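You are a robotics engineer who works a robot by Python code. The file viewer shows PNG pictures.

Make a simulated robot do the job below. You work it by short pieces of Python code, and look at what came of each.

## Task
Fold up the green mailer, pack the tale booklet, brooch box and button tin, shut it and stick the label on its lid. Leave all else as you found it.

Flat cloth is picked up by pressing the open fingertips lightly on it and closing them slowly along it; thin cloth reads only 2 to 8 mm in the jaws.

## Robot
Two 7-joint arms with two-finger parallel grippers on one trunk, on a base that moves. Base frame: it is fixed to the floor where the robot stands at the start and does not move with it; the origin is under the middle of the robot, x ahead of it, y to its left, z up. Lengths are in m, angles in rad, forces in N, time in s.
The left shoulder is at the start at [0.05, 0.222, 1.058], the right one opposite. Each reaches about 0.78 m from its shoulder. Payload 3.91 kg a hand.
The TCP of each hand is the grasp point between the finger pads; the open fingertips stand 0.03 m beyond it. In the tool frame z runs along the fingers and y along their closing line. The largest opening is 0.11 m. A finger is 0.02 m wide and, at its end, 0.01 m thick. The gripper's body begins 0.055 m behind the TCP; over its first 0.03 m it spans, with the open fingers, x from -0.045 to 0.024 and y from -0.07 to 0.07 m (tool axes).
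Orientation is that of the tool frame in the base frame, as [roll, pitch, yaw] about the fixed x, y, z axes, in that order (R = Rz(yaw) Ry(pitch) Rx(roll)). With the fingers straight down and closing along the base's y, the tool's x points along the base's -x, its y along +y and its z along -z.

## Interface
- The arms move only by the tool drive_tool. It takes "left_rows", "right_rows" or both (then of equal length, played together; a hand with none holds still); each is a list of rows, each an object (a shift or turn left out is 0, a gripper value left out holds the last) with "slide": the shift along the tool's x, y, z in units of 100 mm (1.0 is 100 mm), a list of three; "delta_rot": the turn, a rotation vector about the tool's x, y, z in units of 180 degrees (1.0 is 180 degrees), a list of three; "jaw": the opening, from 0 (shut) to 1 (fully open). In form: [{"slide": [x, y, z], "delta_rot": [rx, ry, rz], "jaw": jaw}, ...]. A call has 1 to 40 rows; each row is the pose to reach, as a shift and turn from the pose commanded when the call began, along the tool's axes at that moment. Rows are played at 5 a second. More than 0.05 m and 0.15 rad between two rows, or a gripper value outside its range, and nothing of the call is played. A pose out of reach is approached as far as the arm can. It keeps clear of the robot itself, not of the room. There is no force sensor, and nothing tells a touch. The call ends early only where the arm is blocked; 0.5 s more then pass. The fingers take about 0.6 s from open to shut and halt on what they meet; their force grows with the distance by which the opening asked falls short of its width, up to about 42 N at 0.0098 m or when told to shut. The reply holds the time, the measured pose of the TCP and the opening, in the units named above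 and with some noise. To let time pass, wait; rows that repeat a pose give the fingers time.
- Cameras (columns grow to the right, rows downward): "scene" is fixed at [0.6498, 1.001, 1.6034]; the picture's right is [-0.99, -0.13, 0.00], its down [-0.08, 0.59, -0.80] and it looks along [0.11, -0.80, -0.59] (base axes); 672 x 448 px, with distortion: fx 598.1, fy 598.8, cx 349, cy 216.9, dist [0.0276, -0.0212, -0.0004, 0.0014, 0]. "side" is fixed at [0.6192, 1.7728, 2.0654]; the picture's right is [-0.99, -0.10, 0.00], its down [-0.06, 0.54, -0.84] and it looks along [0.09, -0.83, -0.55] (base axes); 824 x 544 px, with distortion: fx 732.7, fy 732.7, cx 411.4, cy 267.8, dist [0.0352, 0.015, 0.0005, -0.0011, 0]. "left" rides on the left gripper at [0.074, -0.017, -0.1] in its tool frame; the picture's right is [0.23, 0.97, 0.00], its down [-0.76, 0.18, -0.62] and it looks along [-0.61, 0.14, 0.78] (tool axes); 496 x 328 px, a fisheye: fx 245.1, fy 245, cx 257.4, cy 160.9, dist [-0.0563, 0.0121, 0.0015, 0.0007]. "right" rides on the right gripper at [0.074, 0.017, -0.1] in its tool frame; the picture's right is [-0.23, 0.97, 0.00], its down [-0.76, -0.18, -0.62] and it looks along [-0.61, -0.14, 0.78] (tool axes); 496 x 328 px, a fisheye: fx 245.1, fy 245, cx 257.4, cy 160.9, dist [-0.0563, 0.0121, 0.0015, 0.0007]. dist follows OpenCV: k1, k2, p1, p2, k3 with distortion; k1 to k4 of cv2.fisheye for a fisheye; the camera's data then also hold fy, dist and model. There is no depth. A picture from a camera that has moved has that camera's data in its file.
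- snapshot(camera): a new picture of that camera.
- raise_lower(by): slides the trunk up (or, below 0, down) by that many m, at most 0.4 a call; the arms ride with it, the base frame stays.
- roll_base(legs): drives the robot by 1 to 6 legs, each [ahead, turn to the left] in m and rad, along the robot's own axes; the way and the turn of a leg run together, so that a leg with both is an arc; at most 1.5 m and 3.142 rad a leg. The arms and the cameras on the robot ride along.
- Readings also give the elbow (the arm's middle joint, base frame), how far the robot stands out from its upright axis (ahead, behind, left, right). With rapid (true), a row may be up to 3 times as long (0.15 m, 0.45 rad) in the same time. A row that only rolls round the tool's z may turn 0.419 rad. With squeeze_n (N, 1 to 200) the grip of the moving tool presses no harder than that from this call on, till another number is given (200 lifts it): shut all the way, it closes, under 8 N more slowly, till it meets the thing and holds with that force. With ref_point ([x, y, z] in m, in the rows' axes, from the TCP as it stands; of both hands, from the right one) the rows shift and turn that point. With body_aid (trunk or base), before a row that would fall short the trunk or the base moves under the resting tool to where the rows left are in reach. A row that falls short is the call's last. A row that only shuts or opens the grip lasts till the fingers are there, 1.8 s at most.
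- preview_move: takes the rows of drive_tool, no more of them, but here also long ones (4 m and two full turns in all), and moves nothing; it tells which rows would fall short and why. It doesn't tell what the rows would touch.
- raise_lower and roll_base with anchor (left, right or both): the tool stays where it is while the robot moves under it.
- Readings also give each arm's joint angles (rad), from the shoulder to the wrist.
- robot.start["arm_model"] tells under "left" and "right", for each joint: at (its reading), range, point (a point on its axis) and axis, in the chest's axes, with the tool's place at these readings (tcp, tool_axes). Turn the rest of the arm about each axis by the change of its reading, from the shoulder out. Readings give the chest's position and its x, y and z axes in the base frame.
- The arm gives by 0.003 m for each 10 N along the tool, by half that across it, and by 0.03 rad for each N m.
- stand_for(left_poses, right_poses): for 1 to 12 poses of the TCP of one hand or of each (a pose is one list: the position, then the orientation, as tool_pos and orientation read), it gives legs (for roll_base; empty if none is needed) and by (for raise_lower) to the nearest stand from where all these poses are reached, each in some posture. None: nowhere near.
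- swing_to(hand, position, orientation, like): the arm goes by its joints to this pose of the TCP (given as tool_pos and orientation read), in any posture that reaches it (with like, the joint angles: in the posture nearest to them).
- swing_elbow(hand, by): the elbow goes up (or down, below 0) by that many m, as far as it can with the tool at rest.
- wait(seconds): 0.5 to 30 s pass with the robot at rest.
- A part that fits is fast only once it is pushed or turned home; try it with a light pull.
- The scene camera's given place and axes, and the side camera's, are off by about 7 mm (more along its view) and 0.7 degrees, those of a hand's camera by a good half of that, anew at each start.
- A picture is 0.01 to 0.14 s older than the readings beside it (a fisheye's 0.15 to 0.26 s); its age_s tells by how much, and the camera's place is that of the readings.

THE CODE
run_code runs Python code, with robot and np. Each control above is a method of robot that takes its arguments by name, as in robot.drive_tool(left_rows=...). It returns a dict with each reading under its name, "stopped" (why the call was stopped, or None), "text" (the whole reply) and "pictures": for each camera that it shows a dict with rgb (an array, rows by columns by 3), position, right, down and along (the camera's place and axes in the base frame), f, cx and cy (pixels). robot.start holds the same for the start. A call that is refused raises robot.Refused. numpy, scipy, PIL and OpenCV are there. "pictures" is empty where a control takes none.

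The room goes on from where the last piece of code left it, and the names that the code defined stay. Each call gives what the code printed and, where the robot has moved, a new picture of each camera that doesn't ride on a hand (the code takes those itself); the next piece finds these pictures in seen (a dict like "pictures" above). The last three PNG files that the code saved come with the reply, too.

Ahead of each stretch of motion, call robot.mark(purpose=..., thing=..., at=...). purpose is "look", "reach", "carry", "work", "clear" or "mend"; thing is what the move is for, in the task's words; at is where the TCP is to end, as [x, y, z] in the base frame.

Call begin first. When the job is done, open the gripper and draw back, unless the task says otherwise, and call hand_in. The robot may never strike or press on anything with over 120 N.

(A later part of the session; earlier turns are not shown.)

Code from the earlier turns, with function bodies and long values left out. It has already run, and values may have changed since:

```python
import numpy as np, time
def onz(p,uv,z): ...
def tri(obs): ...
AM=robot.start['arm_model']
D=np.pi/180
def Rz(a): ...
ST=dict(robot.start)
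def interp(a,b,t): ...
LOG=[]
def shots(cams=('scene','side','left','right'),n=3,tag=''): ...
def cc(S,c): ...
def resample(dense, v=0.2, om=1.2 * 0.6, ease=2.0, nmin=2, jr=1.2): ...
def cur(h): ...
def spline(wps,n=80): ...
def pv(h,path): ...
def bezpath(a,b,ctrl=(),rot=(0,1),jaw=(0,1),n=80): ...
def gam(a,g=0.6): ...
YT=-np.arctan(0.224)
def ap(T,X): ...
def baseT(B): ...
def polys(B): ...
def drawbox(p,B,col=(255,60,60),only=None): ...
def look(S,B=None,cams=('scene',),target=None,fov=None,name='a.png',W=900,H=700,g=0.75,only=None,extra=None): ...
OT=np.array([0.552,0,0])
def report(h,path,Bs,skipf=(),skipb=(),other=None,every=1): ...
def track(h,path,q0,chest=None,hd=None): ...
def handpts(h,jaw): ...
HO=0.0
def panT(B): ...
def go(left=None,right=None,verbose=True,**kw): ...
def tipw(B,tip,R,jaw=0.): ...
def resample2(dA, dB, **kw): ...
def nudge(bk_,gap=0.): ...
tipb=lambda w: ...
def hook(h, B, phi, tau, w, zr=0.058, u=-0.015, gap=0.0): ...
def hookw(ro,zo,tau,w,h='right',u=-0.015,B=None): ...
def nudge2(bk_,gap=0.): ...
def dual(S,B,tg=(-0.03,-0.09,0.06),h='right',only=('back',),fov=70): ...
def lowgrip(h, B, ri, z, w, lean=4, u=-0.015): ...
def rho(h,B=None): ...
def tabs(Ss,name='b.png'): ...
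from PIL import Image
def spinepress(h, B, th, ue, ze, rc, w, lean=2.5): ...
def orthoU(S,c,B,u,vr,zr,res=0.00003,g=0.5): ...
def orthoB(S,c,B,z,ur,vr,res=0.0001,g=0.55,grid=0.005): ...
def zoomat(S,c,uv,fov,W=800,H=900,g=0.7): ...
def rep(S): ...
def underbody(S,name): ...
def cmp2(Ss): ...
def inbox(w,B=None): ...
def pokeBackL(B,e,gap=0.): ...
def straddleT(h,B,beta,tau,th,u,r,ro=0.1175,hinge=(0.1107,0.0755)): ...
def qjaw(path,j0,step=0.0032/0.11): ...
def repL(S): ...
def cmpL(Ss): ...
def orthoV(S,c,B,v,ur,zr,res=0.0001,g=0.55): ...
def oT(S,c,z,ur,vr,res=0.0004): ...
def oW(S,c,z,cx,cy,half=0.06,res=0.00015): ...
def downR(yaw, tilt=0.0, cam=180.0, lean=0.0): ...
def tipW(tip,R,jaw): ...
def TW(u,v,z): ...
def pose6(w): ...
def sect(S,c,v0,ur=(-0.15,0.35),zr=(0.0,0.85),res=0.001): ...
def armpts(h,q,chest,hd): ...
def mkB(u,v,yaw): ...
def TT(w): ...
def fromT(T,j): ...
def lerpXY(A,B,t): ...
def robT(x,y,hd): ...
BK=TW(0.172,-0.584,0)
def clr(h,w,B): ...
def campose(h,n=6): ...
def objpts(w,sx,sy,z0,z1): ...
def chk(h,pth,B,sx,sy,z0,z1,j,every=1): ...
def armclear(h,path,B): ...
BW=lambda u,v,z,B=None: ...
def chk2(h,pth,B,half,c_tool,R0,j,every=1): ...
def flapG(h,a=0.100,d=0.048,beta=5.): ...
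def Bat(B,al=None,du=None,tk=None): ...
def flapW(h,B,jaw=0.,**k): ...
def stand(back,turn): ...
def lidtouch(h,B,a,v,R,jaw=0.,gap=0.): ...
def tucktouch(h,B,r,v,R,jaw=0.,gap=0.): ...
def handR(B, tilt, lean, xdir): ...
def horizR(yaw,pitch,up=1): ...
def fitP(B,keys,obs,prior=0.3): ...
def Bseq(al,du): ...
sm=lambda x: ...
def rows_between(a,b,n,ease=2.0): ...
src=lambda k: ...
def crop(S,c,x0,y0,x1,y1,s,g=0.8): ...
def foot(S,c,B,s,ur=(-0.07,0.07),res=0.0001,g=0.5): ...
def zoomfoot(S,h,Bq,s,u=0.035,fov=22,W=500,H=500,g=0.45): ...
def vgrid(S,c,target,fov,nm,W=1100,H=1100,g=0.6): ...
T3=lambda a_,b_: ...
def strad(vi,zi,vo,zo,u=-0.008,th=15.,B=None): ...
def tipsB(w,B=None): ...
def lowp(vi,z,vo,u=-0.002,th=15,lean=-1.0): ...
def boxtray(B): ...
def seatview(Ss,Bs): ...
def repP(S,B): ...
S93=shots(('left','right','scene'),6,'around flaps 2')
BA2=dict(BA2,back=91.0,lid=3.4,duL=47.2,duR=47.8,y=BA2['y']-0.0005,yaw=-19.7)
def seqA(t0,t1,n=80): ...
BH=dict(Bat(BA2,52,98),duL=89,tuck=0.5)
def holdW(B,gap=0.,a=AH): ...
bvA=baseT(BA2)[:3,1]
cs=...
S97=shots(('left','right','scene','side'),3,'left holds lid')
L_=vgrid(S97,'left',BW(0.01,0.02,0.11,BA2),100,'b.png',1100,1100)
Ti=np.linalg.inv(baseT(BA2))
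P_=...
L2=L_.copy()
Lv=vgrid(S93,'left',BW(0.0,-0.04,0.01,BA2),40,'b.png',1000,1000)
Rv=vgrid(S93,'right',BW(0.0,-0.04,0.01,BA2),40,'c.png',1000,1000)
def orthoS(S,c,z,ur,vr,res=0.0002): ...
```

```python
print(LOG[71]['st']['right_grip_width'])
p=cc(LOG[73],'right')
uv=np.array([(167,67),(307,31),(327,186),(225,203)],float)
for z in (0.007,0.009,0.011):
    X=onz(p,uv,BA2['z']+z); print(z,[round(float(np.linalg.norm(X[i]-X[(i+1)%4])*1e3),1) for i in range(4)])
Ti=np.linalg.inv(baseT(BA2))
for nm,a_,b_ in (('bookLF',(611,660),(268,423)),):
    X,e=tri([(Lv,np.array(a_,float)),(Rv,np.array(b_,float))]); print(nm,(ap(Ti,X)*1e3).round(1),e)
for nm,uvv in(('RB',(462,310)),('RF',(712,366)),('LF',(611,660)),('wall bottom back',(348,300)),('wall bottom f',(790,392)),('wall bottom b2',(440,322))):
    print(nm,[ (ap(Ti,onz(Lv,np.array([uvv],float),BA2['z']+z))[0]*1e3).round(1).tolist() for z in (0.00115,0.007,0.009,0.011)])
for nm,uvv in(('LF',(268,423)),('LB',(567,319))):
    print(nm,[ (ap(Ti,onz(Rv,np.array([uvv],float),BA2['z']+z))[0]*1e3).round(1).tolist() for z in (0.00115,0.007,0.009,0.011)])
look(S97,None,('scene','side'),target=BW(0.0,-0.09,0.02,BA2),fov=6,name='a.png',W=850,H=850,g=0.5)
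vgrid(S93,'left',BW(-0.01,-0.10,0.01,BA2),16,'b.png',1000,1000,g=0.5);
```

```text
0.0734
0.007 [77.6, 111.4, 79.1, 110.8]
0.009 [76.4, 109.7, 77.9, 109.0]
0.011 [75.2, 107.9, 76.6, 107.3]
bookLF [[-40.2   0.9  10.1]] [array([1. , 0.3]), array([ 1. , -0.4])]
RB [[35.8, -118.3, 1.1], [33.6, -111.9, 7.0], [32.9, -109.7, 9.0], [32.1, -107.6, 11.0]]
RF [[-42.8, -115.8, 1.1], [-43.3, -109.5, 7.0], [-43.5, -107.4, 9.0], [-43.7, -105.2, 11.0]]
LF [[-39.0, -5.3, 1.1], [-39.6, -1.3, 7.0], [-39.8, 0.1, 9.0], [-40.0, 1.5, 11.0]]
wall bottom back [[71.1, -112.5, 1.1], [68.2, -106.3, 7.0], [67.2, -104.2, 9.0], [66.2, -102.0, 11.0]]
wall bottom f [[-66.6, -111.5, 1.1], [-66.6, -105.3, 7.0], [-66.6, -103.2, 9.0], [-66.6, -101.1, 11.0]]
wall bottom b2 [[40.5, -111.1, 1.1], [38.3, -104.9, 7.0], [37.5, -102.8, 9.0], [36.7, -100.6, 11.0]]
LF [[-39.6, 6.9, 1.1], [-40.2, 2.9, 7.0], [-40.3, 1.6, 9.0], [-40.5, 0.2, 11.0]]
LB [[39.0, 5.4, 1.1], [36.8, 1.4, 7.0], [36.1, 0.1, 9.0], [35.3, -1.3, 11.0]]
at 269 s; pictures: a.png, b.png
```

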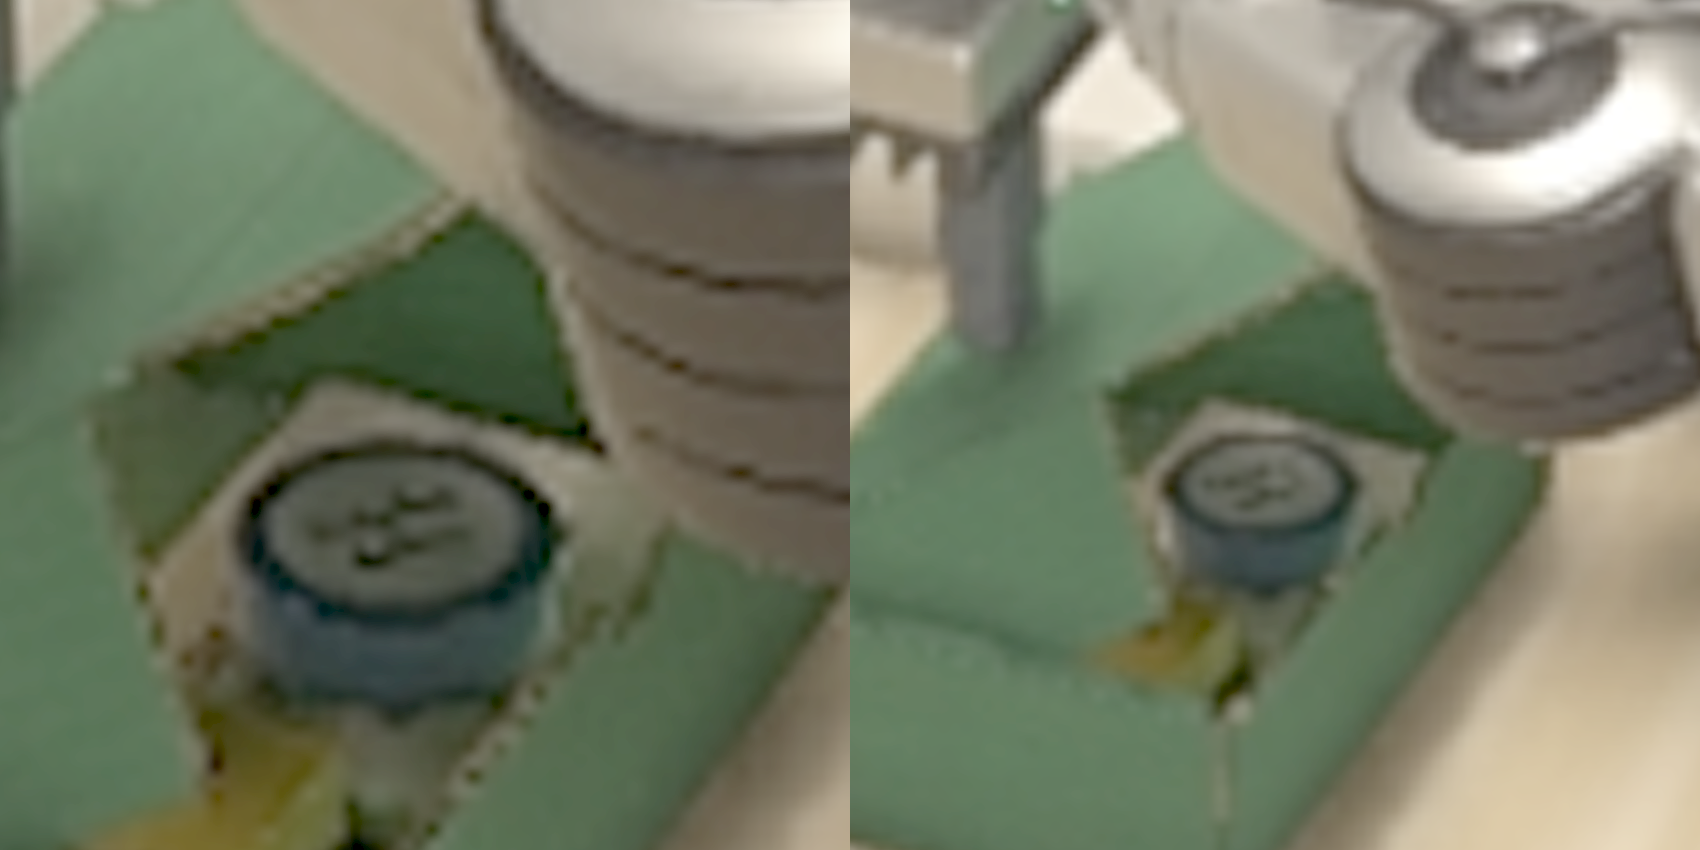

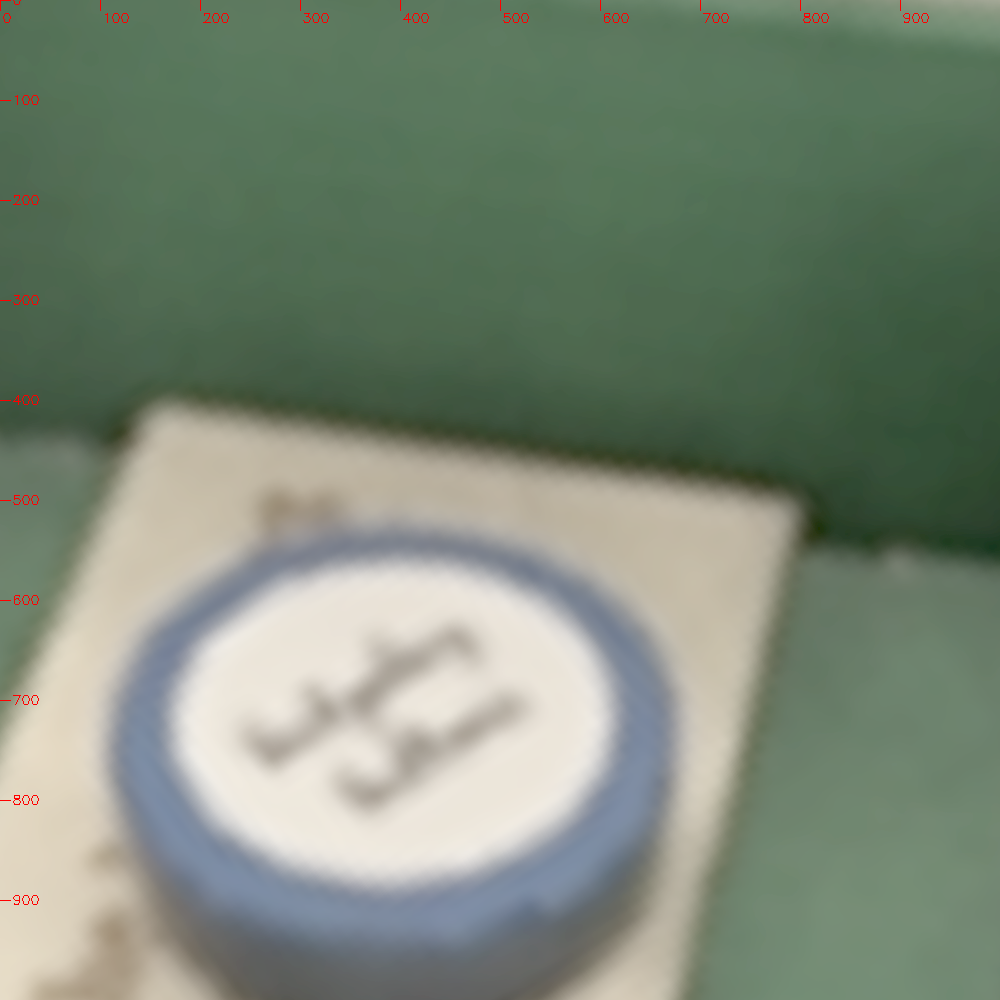

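```python
B54=dict(Bat(BA2,54,89),tuck=0.5)
RT=handR(BA2,28,-18,[0,-1,0]); VR=-0.022
Tb=baseT(BA2); Ti=np.linalg.inv(Tb)
hp=handpts('right',0.); F=np.vstack([hp['f1'],hp['f2']]); E=F[F[:,2]>0.0299]; print(E.min(0),E.max(0))
def sil(R):
    X=F@(Ti[:3,:3]@R).T; return X
X=sil(RT); Ef=X[F[:,2]>0.0299]; 
c4=np.array([[sx*0.01,sy*0.01,0.03] for sx in(-1,1) for sy in(-1,1)])@(Ti[:3,:3]@RT).T; print((c4*1e3).round(1))
print((Ti[:3,:3]@RT).round(2))
g=cur('right'); g0r=(g[0],g[1],0.22)
tip=ap(panT(B54)['tuck'],[0.3555,VR,0])[0]; print((ap(Ti,tip)*1e3).round(1))
ctR=np.array([0.01,0,0.03])   # middle of the lower edge of the end face
def edgeW(P,R,off=0.): return (P-R@(ctR+np.array([0,off,0])),R,0.)
preT=edgeW(tip+[0,0,0.016],RT)
w1=(g[0]-0.034*g[1][:,2]+0.003*np.array([0,0,1]),g[1],0.22)
w2=(w1[0]-0.038*bvA+[0,0,0.012],interp(g,preT,0.15)[1],0.1)
w3=tipw(BA2,[-0.075,-0.140,0.185],interp(g,preT,0.6)[1],0.0)
w4=tipw(BA2,[-0.094,-0.095,0.224],interp(g,preT,0.9)[1],0.0)
prT=qjaw(resample(spline([g0r,w1,w2,w3,w4,preT],240),v=0.11,om=0.6),0.22); print(len(prT))
hL=holdW(B54,-0.001)
report('right',prT,dict(B54,lid=51),other=[hL])
Q,E_=track('right',prT,ST['right_joint angles']); print(Q.round(2)[::3],E_.max()); pv('right',prT)
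print(np.array(AM['right']['range']).round(2).T)
```

```text
[-0.01 -0.01  0.03] [0.01 0.01 0.03]
[[ 21.1  17.9 -18.3]
 [  3.4  17.9 -27.7]
 [ 23.7  -1.3 -23.2]
 [  6.   -1.3 -32.6]]
[[ 0.13 -0.88  0.45]
 [-0.96  0.    0.28]
 [-0.24 -0.47 -0.85]]
[[-97.5 -22.  194.5]]
21
 0 fing duR 0 body tuck 10 table 84 tray 1379 wr 0.37 hand 99
 1 fing duR 1 body tuck 12 table 92 tray 1392 wr 0.36 hand 98
 2 fing duR 15 body tuck 24 table 103 tray 1408 wr 0.34 hand 103
 3 fing duR 16 body tuck 28 table 109 tray 1414 wr 0.32 hand 117
 4 fing duR 20 body tuck 35 table 117 tray 1421 wr 0.31 hand 129
 5 fing duR 24 body tuck 39 table 124 tray 1427 wr 0.30 hand 134
 6 fing duR 30 body tuck 46 table 131 tray 1436 wr 0.29 hand 138
 7 fing tuck 30 body tuck 53 table 140 tray 1446 wr 0.28 hand 141
 8 fing tuck 28 body tuck 61 table 151 tray 1457 wr 0.28 hand 142
 9 fing tuck 26 body tuck 69 table 161 tray 1467 wr 0.27 hand 141
10 fing tuck 26 body tuck 77 table 171 tray 1477 wr 0.27 hand 140
11 fing tuck 26 body tuck 84 table 180 tray 1486 wr 0.27 hand 139
12 fing tuck 23 body tuck 93 table 192 tray 1497 wr 0.27 hand 134
13 fing tuck 21 body tuck 101 table 204 tray 1508 wr 0.28 hand 127
14 fing tuck 22 body tuck 107 table 213 tray 1516 wr 0.29 hand 118
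15 fing tuck 23 body tuck 109 table 217 tray 1519 wr 0.30 hand 109
16 fing tuck 19 body tuck 104 table 217 tray 1517 wr 0.31 hand 89
17 fing tuck 17 body tuck 98 table 215 tray 1513 wr 0.32 hand 70
18 fing tuck 15 body tuck 93 table 212 tray 1507 wr 0.34 hand 52
19 fing tuck 11 body tuck 90 table 208 tray 1502 wr 0.35 hand 40
20 fing tuck 10 body tuck 89 table 207 tray 1500 wr 0.36 hand 36
[[ 1.22  0.25 -1.91  1.9   0.11 -1.66  2.07]
 [ 1.3   0.35 -1.95  2.11  0.13 -1.69  1.97]
 [ 1.48  0.5  -2.03  2.24  0.22 -1.48  1.7 ]
 [ 1.7   0.58 -2.07  2.32  0.42 -1.26  1.36]
 [ 1.92  0.6  -2.09  2.31  0.73 -1.05  0.97]
 [ 2.07  0.45 -2.05  2.22  1.1  -0.96  0.56]
 [ 2.04  0.22 -1.99  2.04  1.23 -0.96  0.43]] 2.444504569107185e-05
preview: every row is in reach
[[-1.15 -0.4  -2.57  0.03 -2.86 -2.01 -3.  ]
 [ 2.97  2.57  2.57  2.51  2.86  2.01  3.  ]]
at 269 s; pictures: scene, side
```

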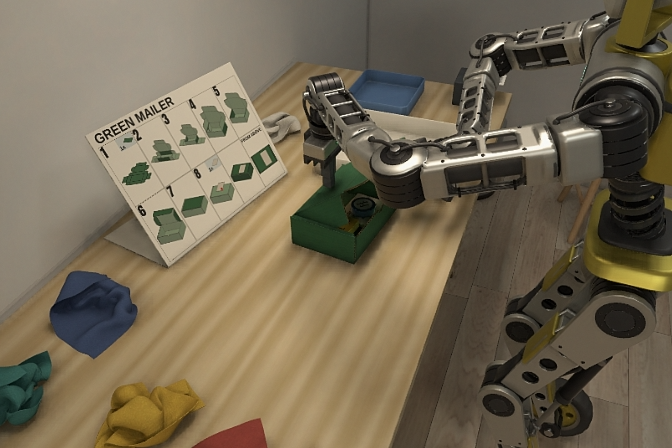

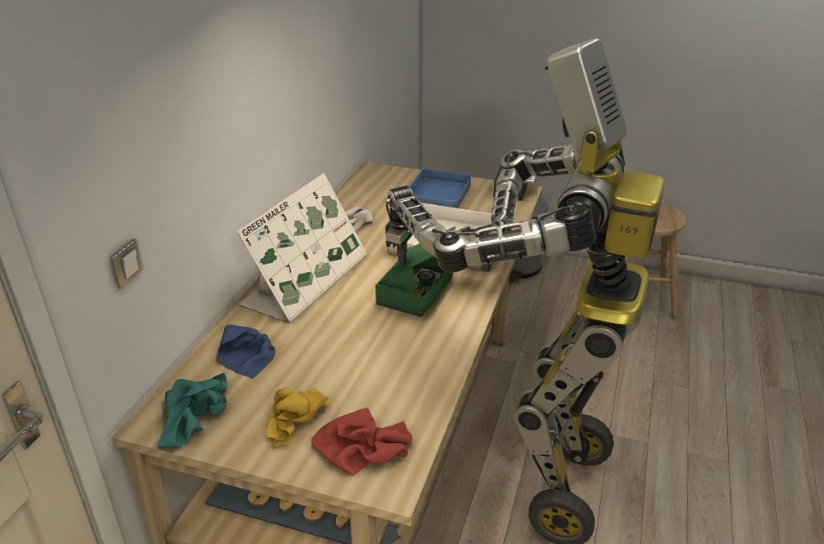

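```python
RTK=RT.copy(); RT=Rz(YT); print(YT,OT,TW(0.172,-0.584,0),BK)
# which single-letter globals do helpers rely on?
import types
used=set()
def names(co):
    s=set(co.co_names)
    for c in co.co_consts:
        if isinstance(c,types.CodeType): s|=names(c)
    return s
for k,f in list(globals().items()):
    if isinstance(f,types.FunctionType) and f.__code__.co_filename.startswith('code'):
        for n in names(f.__code__):
            if n in globals() and not isinstance(globals()[n],(types.FunctionType,types.ModuleType,type)): used.add(n)
print(sorted(used))
report('right',prT,dict(B54,lid=51),other=[hL],every=4)
print(armclear('right',prT[::4],B54))
```

```text
-0.22036242435665723 [0.552 0.    0.   ] [ 0.5921881  -0.60747421  0.78      ] [ 0.5921881  -0.60747421  0.78      ]
['AM', 'B0s', 'B2', 'B5', 'B6', 'B9', 'BA2', 'BG', 'BN', 'BX', 'Bi', 'Brest', 'C0', 'CAL', 'CI', 'CMD', 'D', 'EDGE', 'F', 'FO', 'HO', 'JAW', 'J_', 'LM', 'LOG', 'L_', 'OBS', 'OT', 'PAN', 'RLh', 'RT', 'R_', 'Rn', 'S2', 'ST', 'T', 'Ti', 'VL', 'VW', 'Y0', 'YT', 'ZM', 'ZT', '_dp', '_hc', 'al0', 'alA', 'ctR', 'hd', 'robot', 'roll', 'views']
 0 fing duR 0 body tuck 10 table 84 tray 55 wr 0.37 hand 99
 4 fing duR 20 body tuck 35 table 117 tray 60 wr 0.31 hand 129
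 8 fing tuck 28 body tuck 61 table 151 tray 93 wr 0.28 hand 142
12 fing tuck 23 body tuck 93 table 192 tray 132 wr 0.27 hand 134
16 fing tuck 19 body tuck 104 table 217 tray 177 wr 0.31 hand 89
20 fing tuck 10 body tuck 89 table 207 tray 208 wr 0.36 hand 36
[('tuck', 133), ('tuck', 174), ('tuck', 201), ('tuck', 232), ('tuck', 241), ('tuck', 227)]
at 269 s; pictures: none, as the robot has not moved
```

```python
def RK(B,tilt): return handR(B,tilt,-18,[0,-1,0])
def farc(R,B):
    c=np.array([[0.01,sy*0.01,0.03] for sy in(-1,1)]); uu=(c@R.T)@baseT(B)[:3,0]; i=int(np.argmax(uu)); return c[i],c[1-i]
def tuckW(B,tilt,s=0.0115,gap=0.,r=None):
    R=RK(B,tilt); cf,cn=farc(R,B); T=panT(B)['tuck']; th=B['back']-90+B['lid']+B['tuck']; bu_,bv_,bw_=baseT(B)[:3,:3].T
    if r is None and th<90+tilt:
        P=ap(T,[0.3555,0,-0.00115])[0]; c=cf+(cn-cf)*s/0.02; n=-np.sin(tilt*D)*bu_+np.cos(tilt*D)*bw_
    else:
        P=ap(T,[0.2905+(0.065-s if r is None else r),0,-0.00115])[0]; c=cf; n=-T[:3,2]
    p=P+n*gap-R@c; tipc=p+0.03*R[:,2]; v=(tipc-baseT(B)[:3,3])@bv_
    return (p+(VR-v)*bv_,R,0.)
def lidroll(B,loc,R,c,gap=0.): return (ap(panT(B)['lid'],[loc[0],loc[1],loc[2]-gap])[0]-R@c,R,0.)
hL=holdW(B54,-0.001)
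cL=min([np.array([sx*0.01,sy*0.01,0.03]) for sx in(-1,1) for sy in(-1,1)],key=lambda c:-ap(np.linalg.inv(panT(B54)['lid']),hL[0]+hL[1]@c)[0][2])
locL=ap(np.linalg.inv(panT(B54)['lid']),hL[0]+hL[1]@cL)[0]; print(cL,locL*1e3)
def tiltof(th): return np.interp(th,[0,128,162,174],[35,35,22,14])
sq=[Bat(B54,54,None,t) for t in np.linspace(0.5,108,12)]+[Bat(B54,a,None,108) for a in (57,60,63,66)]
pth=[tuckW(B,tiltof(B['back']-90+B['lid']+B['tuck']),r=(0.0535 if B['tuck']>71 else None)) for B in sq]; ptl=[lidroll(B,locL,hL[1],cL) for B in sq]
report('right',pth,sq,skipf=('tuck','lid'),other=ptl)
print([inbox(w,BA2).tolist() for w in pth])
preT=tuckW(B54,35,gap=0.016)
w2=(w1[0]-0.038*bvA+[0,0,0.012],interp(g,preT,0.15)[1],0.1)
w3=tipw(BA2,[-0.075,-0.138,0.183],interp(g,preT,0.6)[1],0.0)
w4=tipw(BA2,[-0.098,-0.095,0.219],interp(g,preT,0.9)[1],0.0)
prT=qjaw(resample(spline([g0r,w1,w2,w3,w4,preT],240),v=0.12,om=0.66),0.22); print(len(prT))
report('right',prT,dict(B54,lid=51),other=[hL],every=2)
Q,E_=track('right',prT+pth,ST['right_joint angles']); print(Q.min(0).round(2),Q.max(0).round(2),E_.max()); pv('right',prT+pth)
```

```text
[0.01 0.01 0.03] [222.86941362  51.93164567  -0.5       ]
 0 fing duR 99 body tuck 79 table 192 tray 190 wr 0.34 hand 51
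 1 fing duR 98 body tuck 79 table 182 tray 185 wr 0.34 hand 59
 2 fing duR 97 body tuck 79 table 172 tray 179 wr 0.34 hand 59
 3 fing duR 95 body tuck 79 table 161 tray 173 wr 0.34 hand 55
 4 fing front 86 body tuck 79 table 150 tray 163 wr 0.34 hand 53
 5 fing front 75 body tuck 79 table 139 tray 153 wr 0.34 hand 51
 6 fing front 65 body tuck 79 table 129 tray 143 wr 0.35 hand 51
 7 fing front 53 body tuck 79 table 119 tray 133 wr 0.35 hand 52
 8 fing front 45 body tuck 70 table 112 tray 128 wr 0.36 hand 52
 9 fing front 37 body tuck 57 table 106 tray 126 wr 0.37 hand 50
10 fing front 31 body tuck 46 table 103 tray 124 wr 0.38 hand 49
11 fing front 27 body tuck 37 table 100 tray 124 wr 0.40 hand 42
12 fing front 21 body lid 34 table 94 tray 119 wr 0.40 hand 41
13 fing front 15 body lid 31 table 87 tray 114 wr 0.41 hand 40
14 fing front 9 body lid 28 table 80 tray 109 wr 0.41 hand 37
15 fing front 3 body lid 26 table 74 tray 104 wr 0.42 hand 35
[[-97.1, -22.0, 198.4], [-102.9, -22.0, 188.9], [-107.0, -22.0, 178.7], [-109.3, -22.0, 167.8], [-109.7, -22.0, 156.8], [-108.3, -22.0, 145.8], [-105.0, -22.0, 135.2], [-100.0, -22.0, 125.3], [-94.5, -22.0, 118.0], [-88.1, -22.0, 112.4], [-80.7, -22.0, 108.1], [-72.5, -22.0, 105.1], [-74.2, -22.0, 98.4], [-75.5, -22.0, 91.6], [-76.4, -22.0, 84.8], [-76.9, -22.0, 77.9]]
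19
 0 fing duR 0 body tuck 10 table 84 tray 55 wr 0.37 hand 99
 2 fing duR 17 body tuck 25 table 104 tray 67 wr 0.34 hand 105
 4 fing duR 21 body tuck 36 table 117 tray 61 wr 0.31 hand 131
 6 fing tuck 30 body tuck 48 table 135 tray 79 wr 0.29 hand 139
 8 fing tuck 26 body tuck 64 table 157 tray 99 wr 0.27 hand 140
10 fing tuck 24 body tuck 80 table 177 tray 116 wr 0.27 hand 138
12 fing tuck 17 body tuck 97 table 201 tray 144 wr 0.27 hand 127
14 fing tuck 19 body tuck 105 table 211 tray 165 wr 0.28 hand 105
16 fing tuck 16 body tuck 96 table 209 tray 188 wr 0.31 hand 66
18 fing tuck 13 body tuck 93 table 205 tray 200 wr 0.33 hand 50
[ 1.22  0.07 -2.15  1.69  0.11 -1.75  0.14] [ 2.04  0.55 -1.9   2.34  1.33 -0.72  2.07] 2.8348629980325238e-05
preview: every row is in reach
at 269 s; pictures: scene, side
```

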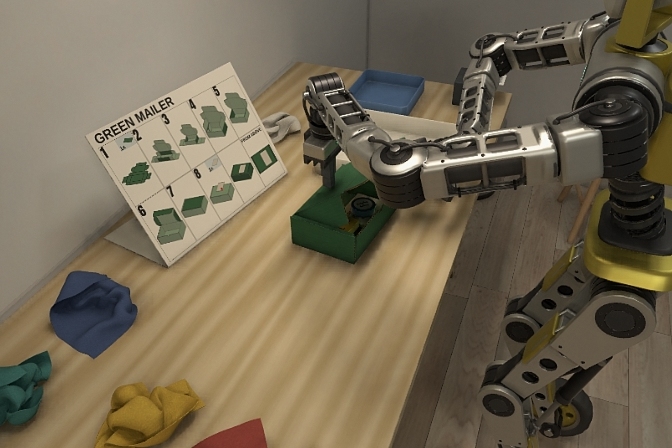

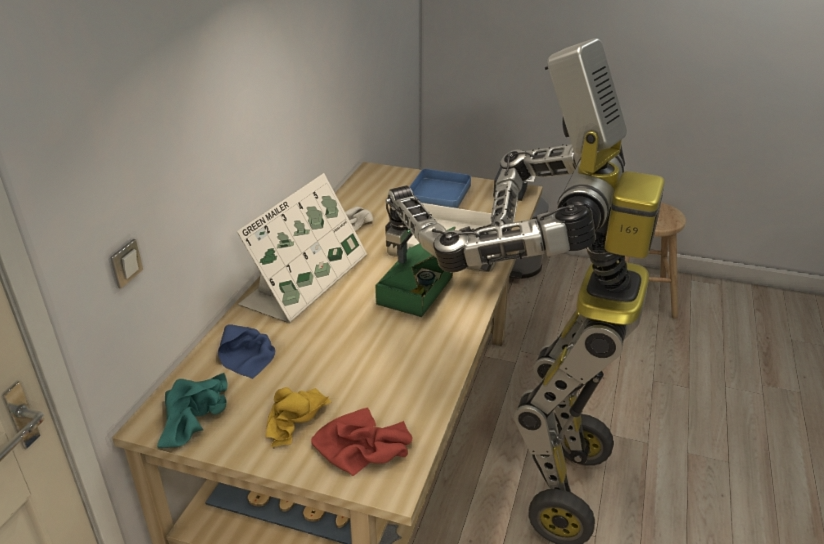

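```python
l=cur('left'); plL=[l]+[interp(l,hL,t)+(0.,) for t in (0.3,0.7,1.0)]
robot.mark(purpose='reach',thing='mailer tuck flap',at=[float(x) for x in preT[0]])
r=go(left=plL,right=[g0r]+prT,squeeze_n=15)
S98=shots(('left','right','scene','side'),4,'above tuck')
R_=vgrid(S98,'right',BW(-0.05,-0.03,0.16,BA2),100,'a.png',1100,1100)
R2=dict(R_,rgb=R_['rgb'].copy()); drawbox(R2,B54,only=('lid','tuck','front','duR','spR')); Image.fromarray(R2['rgb']).save('b.png')
look(S98,B54,('scene','side'),target=BW(-0.02,0.04,0.12,BA2),fov=16,name='c.png',W=850,H=850,g=0.6,only=('lid','tuck','outL'))
```

```text
left [ 0.8262 -0.0305  0.9317] err mm [ 1.4 -0.7  1.4] deg [ 0.2 -0.  -0. ] grip 0.0 q [ 1.29  0.42 -1.3   1.24  1.32 -1.55  0.73]
right [ 0.6658 -0.0516  1.0177] err mm [-0.   0.2  0.7] deg [0.3 0.1 0. ] grip 0.0005 q [ 2.03  0.13 -2.01  2.07  1.08 -1.05  0.56]
t 273.7 base [0.2716, 0.01, -0.288] chest [0.2704, 0.0113, 1.1812] stopped None
at 274 s; pictures: scene, side, a.png, b.png, c.png
```

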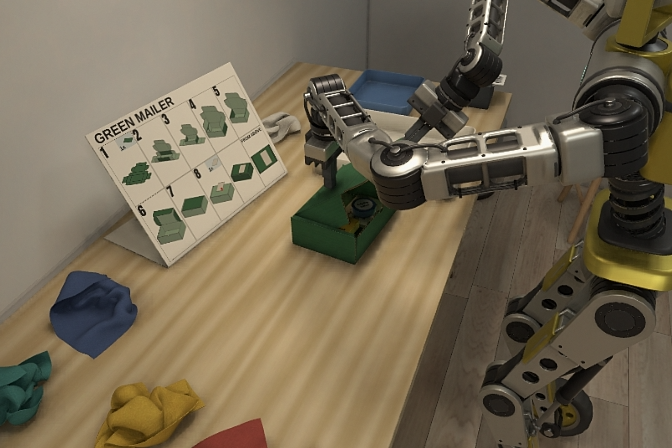

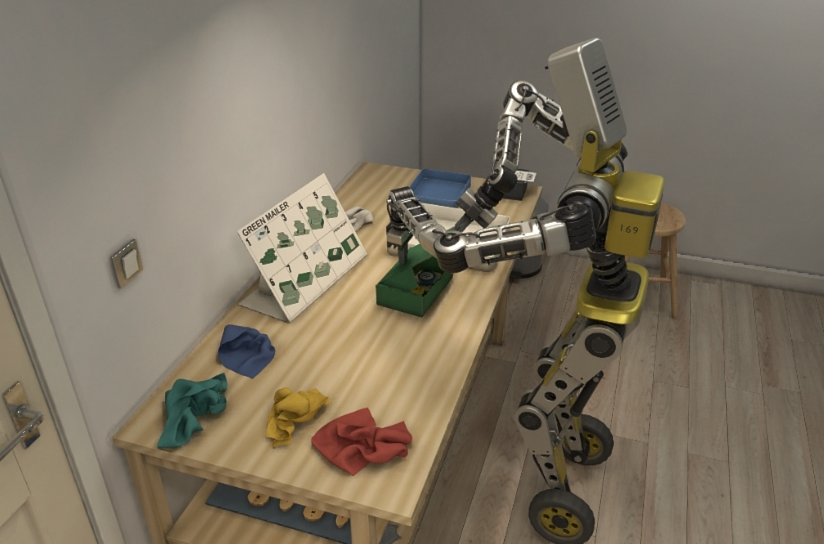

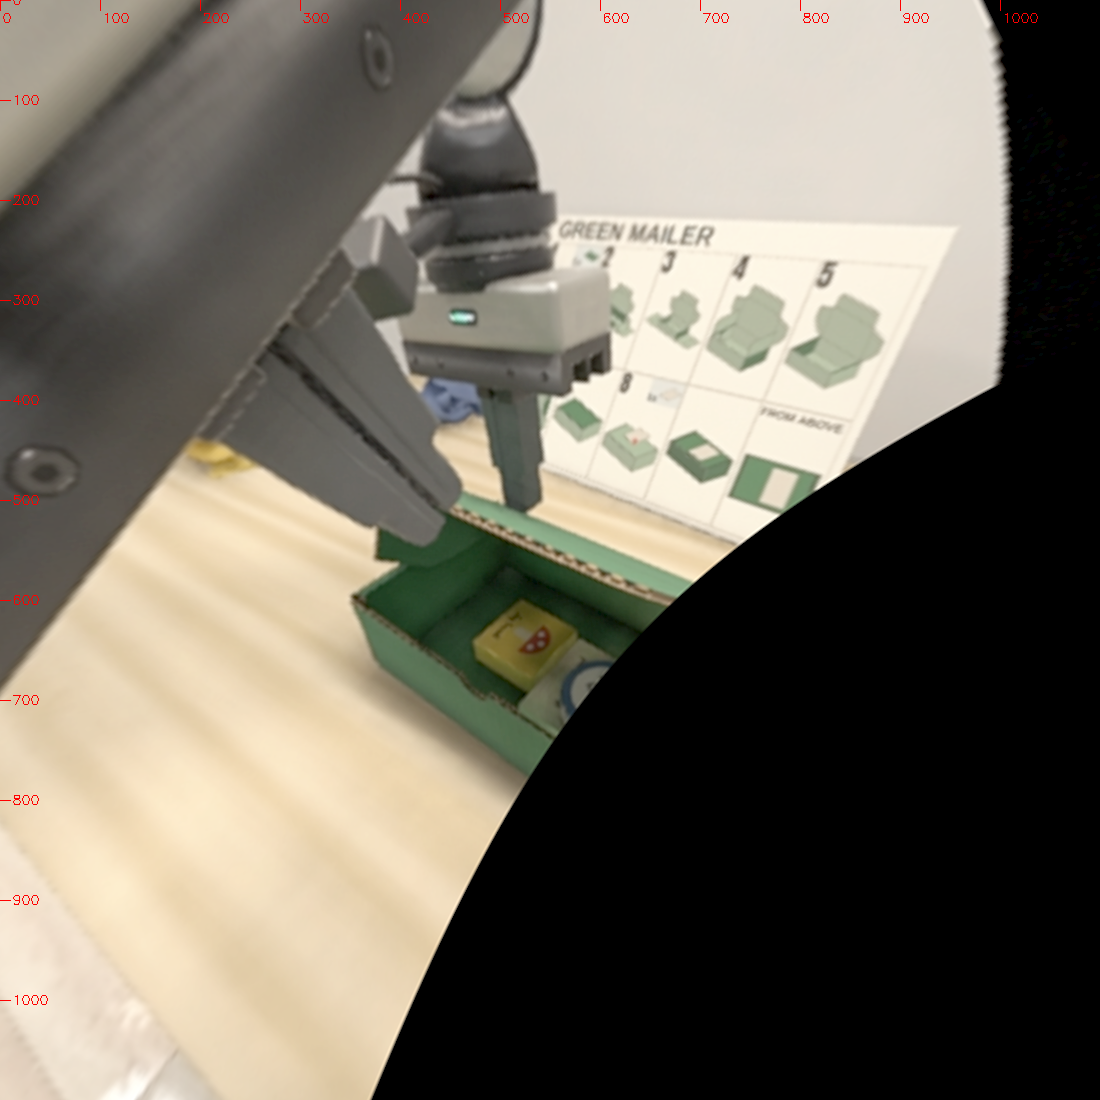

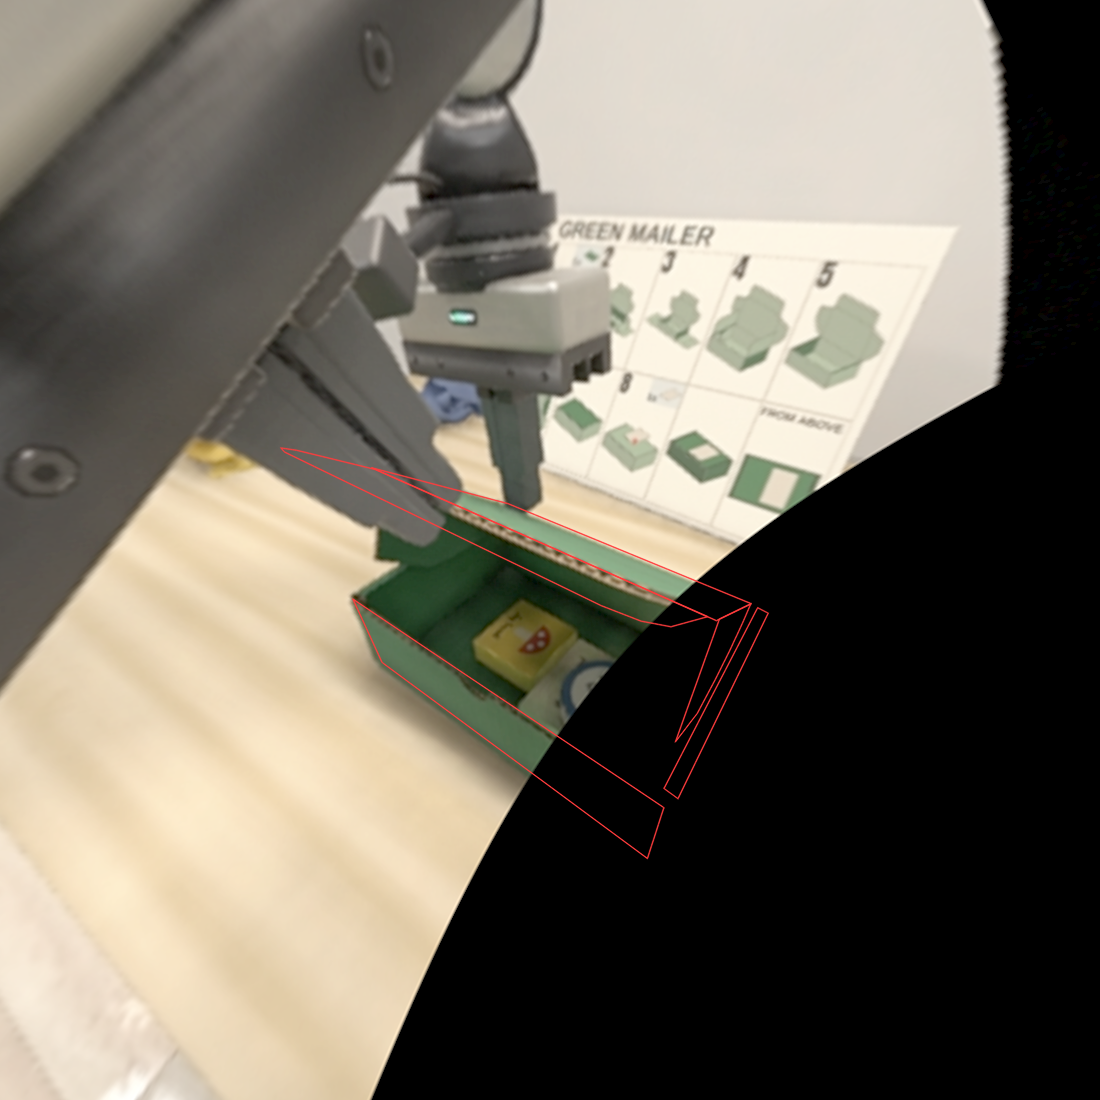

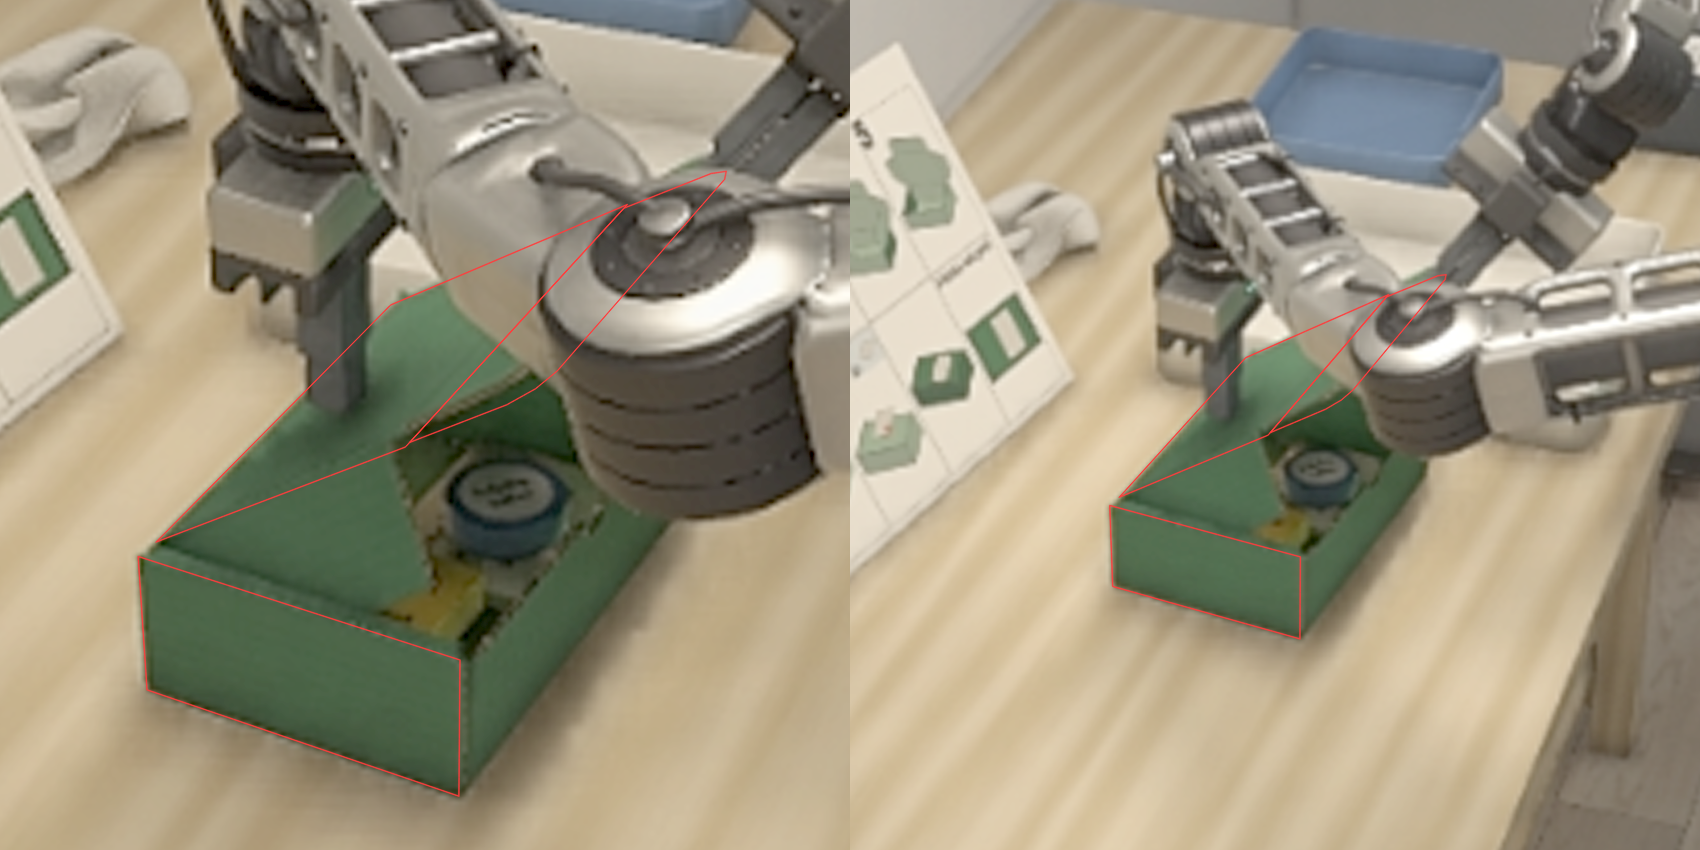

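```python
Rz_=vgrid(S98,'right',BW(-0.09,-0.035,0.2,BA2),40,'a.png',1000,1000)
L_=vgrid(S98,'left',BW(-0.01,0.04,0.13,BA2),100,'b.png',1100,1100)
def ovl(v,Bs,only,nm,cols=((255,60,60),(60,60,255),(255,255,0))):
    w=dict(v,rgb=v['rgb'].copy())
    for B,c in zip(Bs,cols): drawbox(w,B,c,only=only)
    Image.fromarray(w['rgb']).save(nm)
ovl(Rz_,[Bat(B54,51),Bat(B54,52),Bat(B54,53)],('tuck',),'a.png')
ovl(L_,[Bat(B54,51),Bat(B54,53)],('lid','tuck'),'b.png')
look(S98,Bat(B54,52),('scene','side'),target=BW(-0.04,0.1,0.14,BA2),fov=7,name='c.png',W=850,H=850,g=0.6,only=('lid','tuck','outL','duL'))
```

```text
at 274 s; pictures: a.png, b.png, c.png
```

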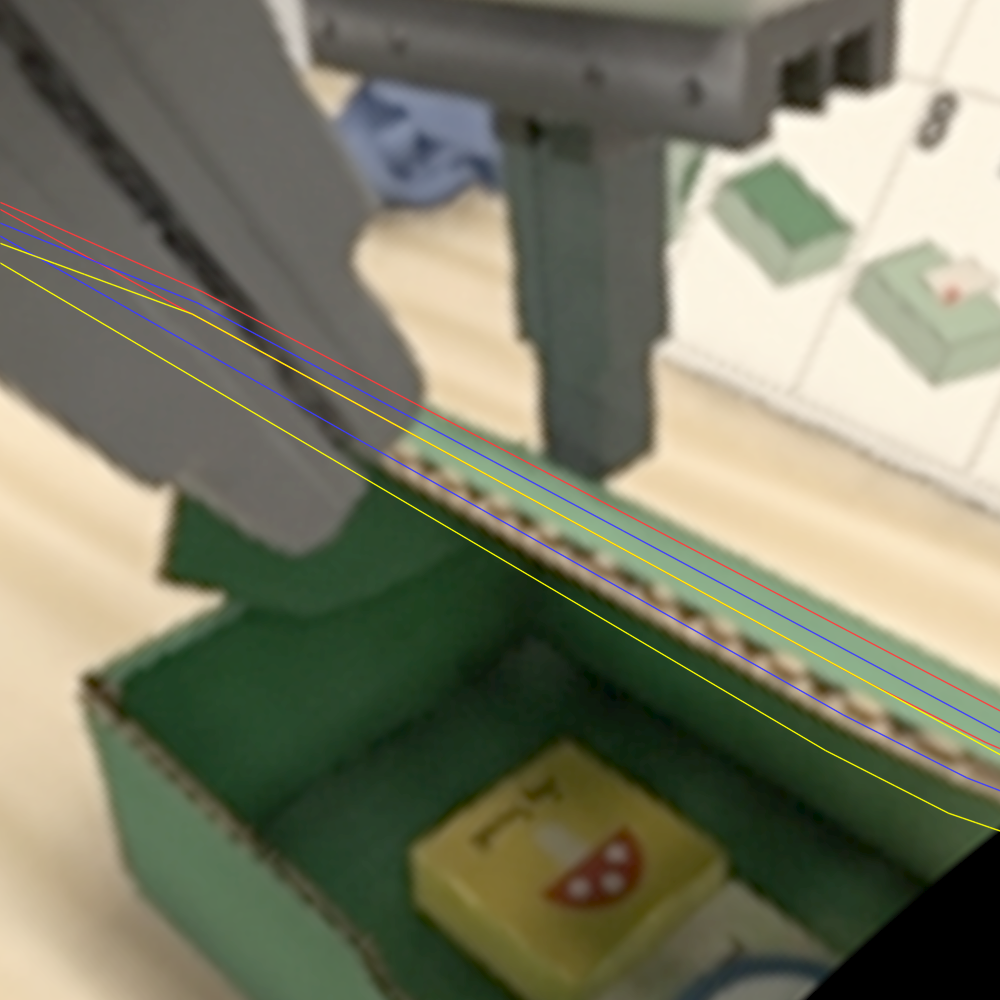

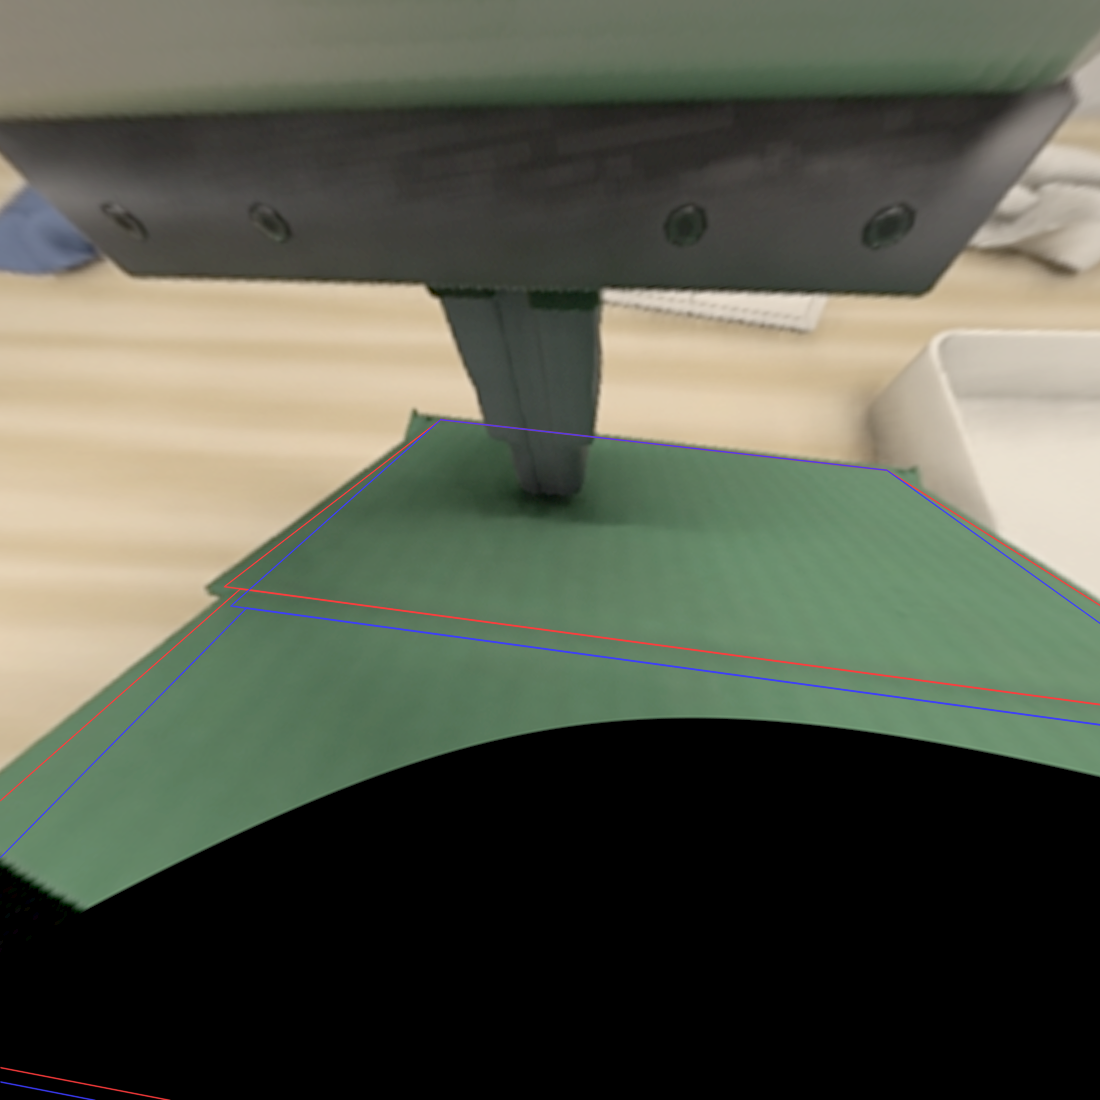

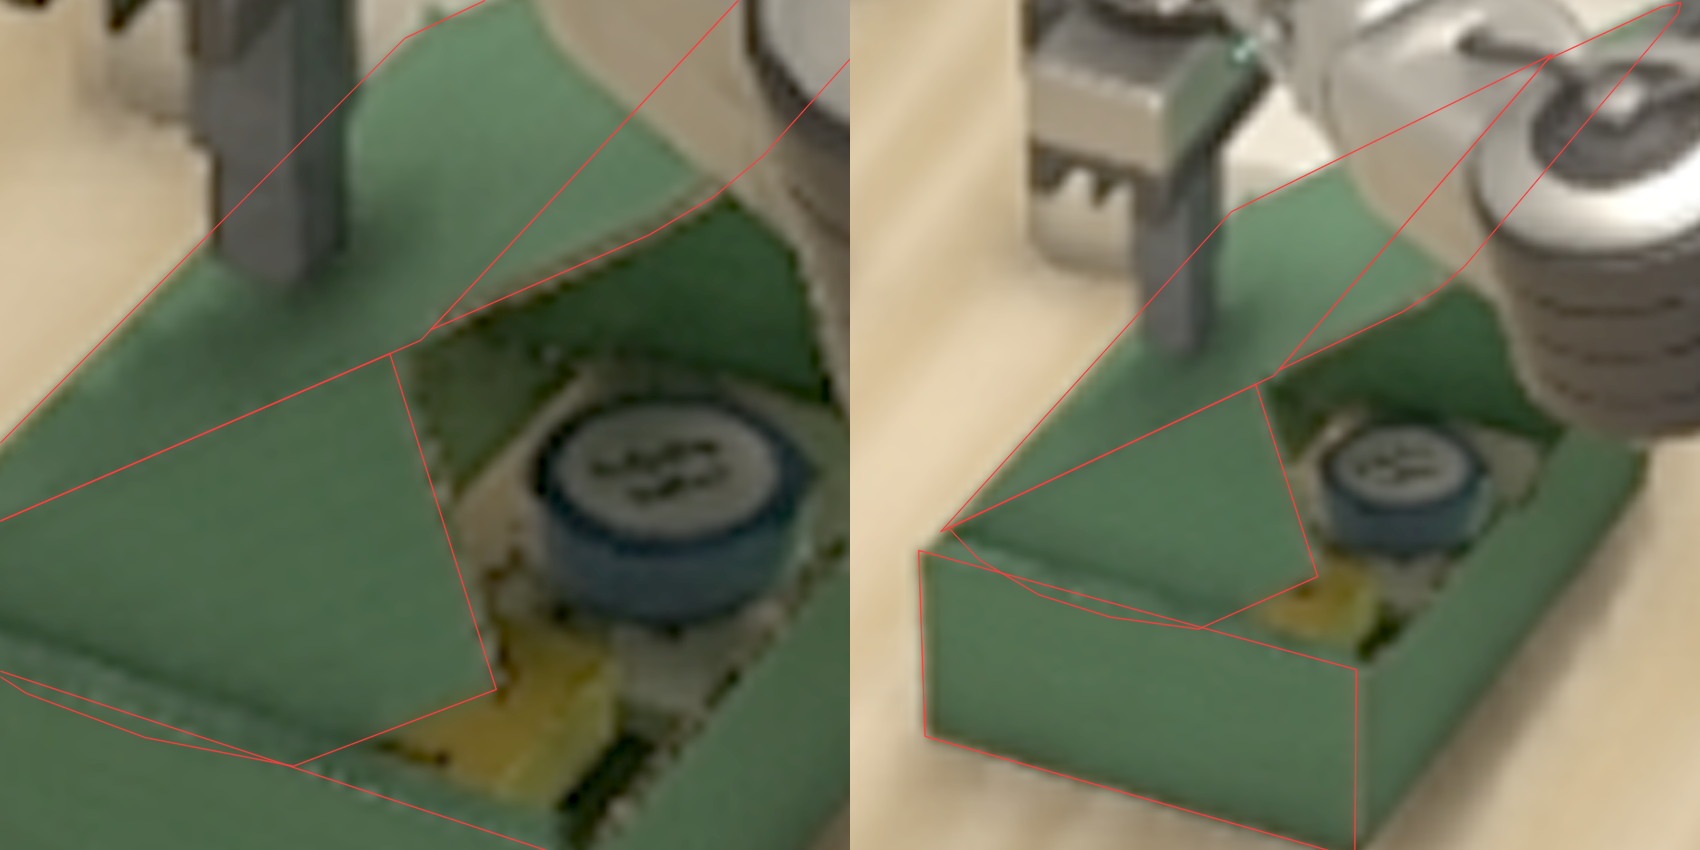

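```python
AL0=53.5
rr=cur('right')
c0=tuckW(Bat(B54,51.7),35); tdir=baseT(BA2)[:3,:3]@np.array([-np.cos(51.7*D),0,-np.sin(51.7*D)])
A=(c0[0]-0.005*tdir,c0[1],0.)
ap_=bezpath(rr,A,[c0[0]-0.011*tdir],n=20)
dense=ap_+[tuckW(Bat(B54,a),35) for a in np.linspace(51.7,AL0,6)]+[tuckW(Bat(B54,AL0,None,t),35) for t in np.linspace(1.5,48,40)]
pf=resample(dense,v=0.042,ease=2.0); print(len(pf),[inbox(w,BA2)[[0,2]].tolist() for w in pf])
l=cur('left'); l1=lidroll(Bat(B54,55),locL,hL[1],cL)
plL=[l]*4+[interp(l,l1,t)+(0.,) for t in (0.5,1.0)]
robot.mark(purpose='work',thing='mailer tuck flap',at=[float(x) for x in pf[-1][0]])
r=go(left=plL,right=pf)
S99=shots(('left','right','scene','side'),3,'tuck 48')
Bq=Bat(B54,AL0,None,48)
R_=vgrid(S99,'right',BW(-0.08,-0.02,0.14,BA2),70,'a.png',1000,1000)
ovl(R_,[Bq],('lid','tuck','front'),'b.png')
look(S99,Bq,('scene','side'),target=BW(-0.03,0.06,0.11,BA2),fov=12,name='c.png',W=850,H=850,g=0.6,only=('lid','tuck','outL'))
```

```text
13 [[-104.3, 211.7], [-98.5, 212.1], [-90.7, 211.9], [-90.9, 206.4], [-95.6, 200.3], [-100.0, 193.9], [-103.5, 186.9], [-106.2, 179.7], [-108.1, 172.1], [-109.0, 164.4], [-108.9, 156.6], [-108.3, 150.8], [-108.0, 148.9]]
left [ 0.8253 -0.0291  0.9296] err mm [1.2 0.4 0.4] deg [0.3 0.1 0.1] grip 0.0 q [ 1.28  0.42 -1.3   1.25  1.31 -1.55  0.73]
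right [ 0.6633 -0.0507  0.9548] err mm [-0.9  0.5  0.4] deg [0.3 0.  0. ] grip 0.0005 q [ 1.88  0.07 -2.11  2.05  0.87 -1.06  0.69]
t 276.6 base [0.2716, 0.01, -0.288] chest [0.2703, 0.0114, 1.1812] stopped None
at 277 s; pictures: scene, side, a.png, b.png, c.png
```

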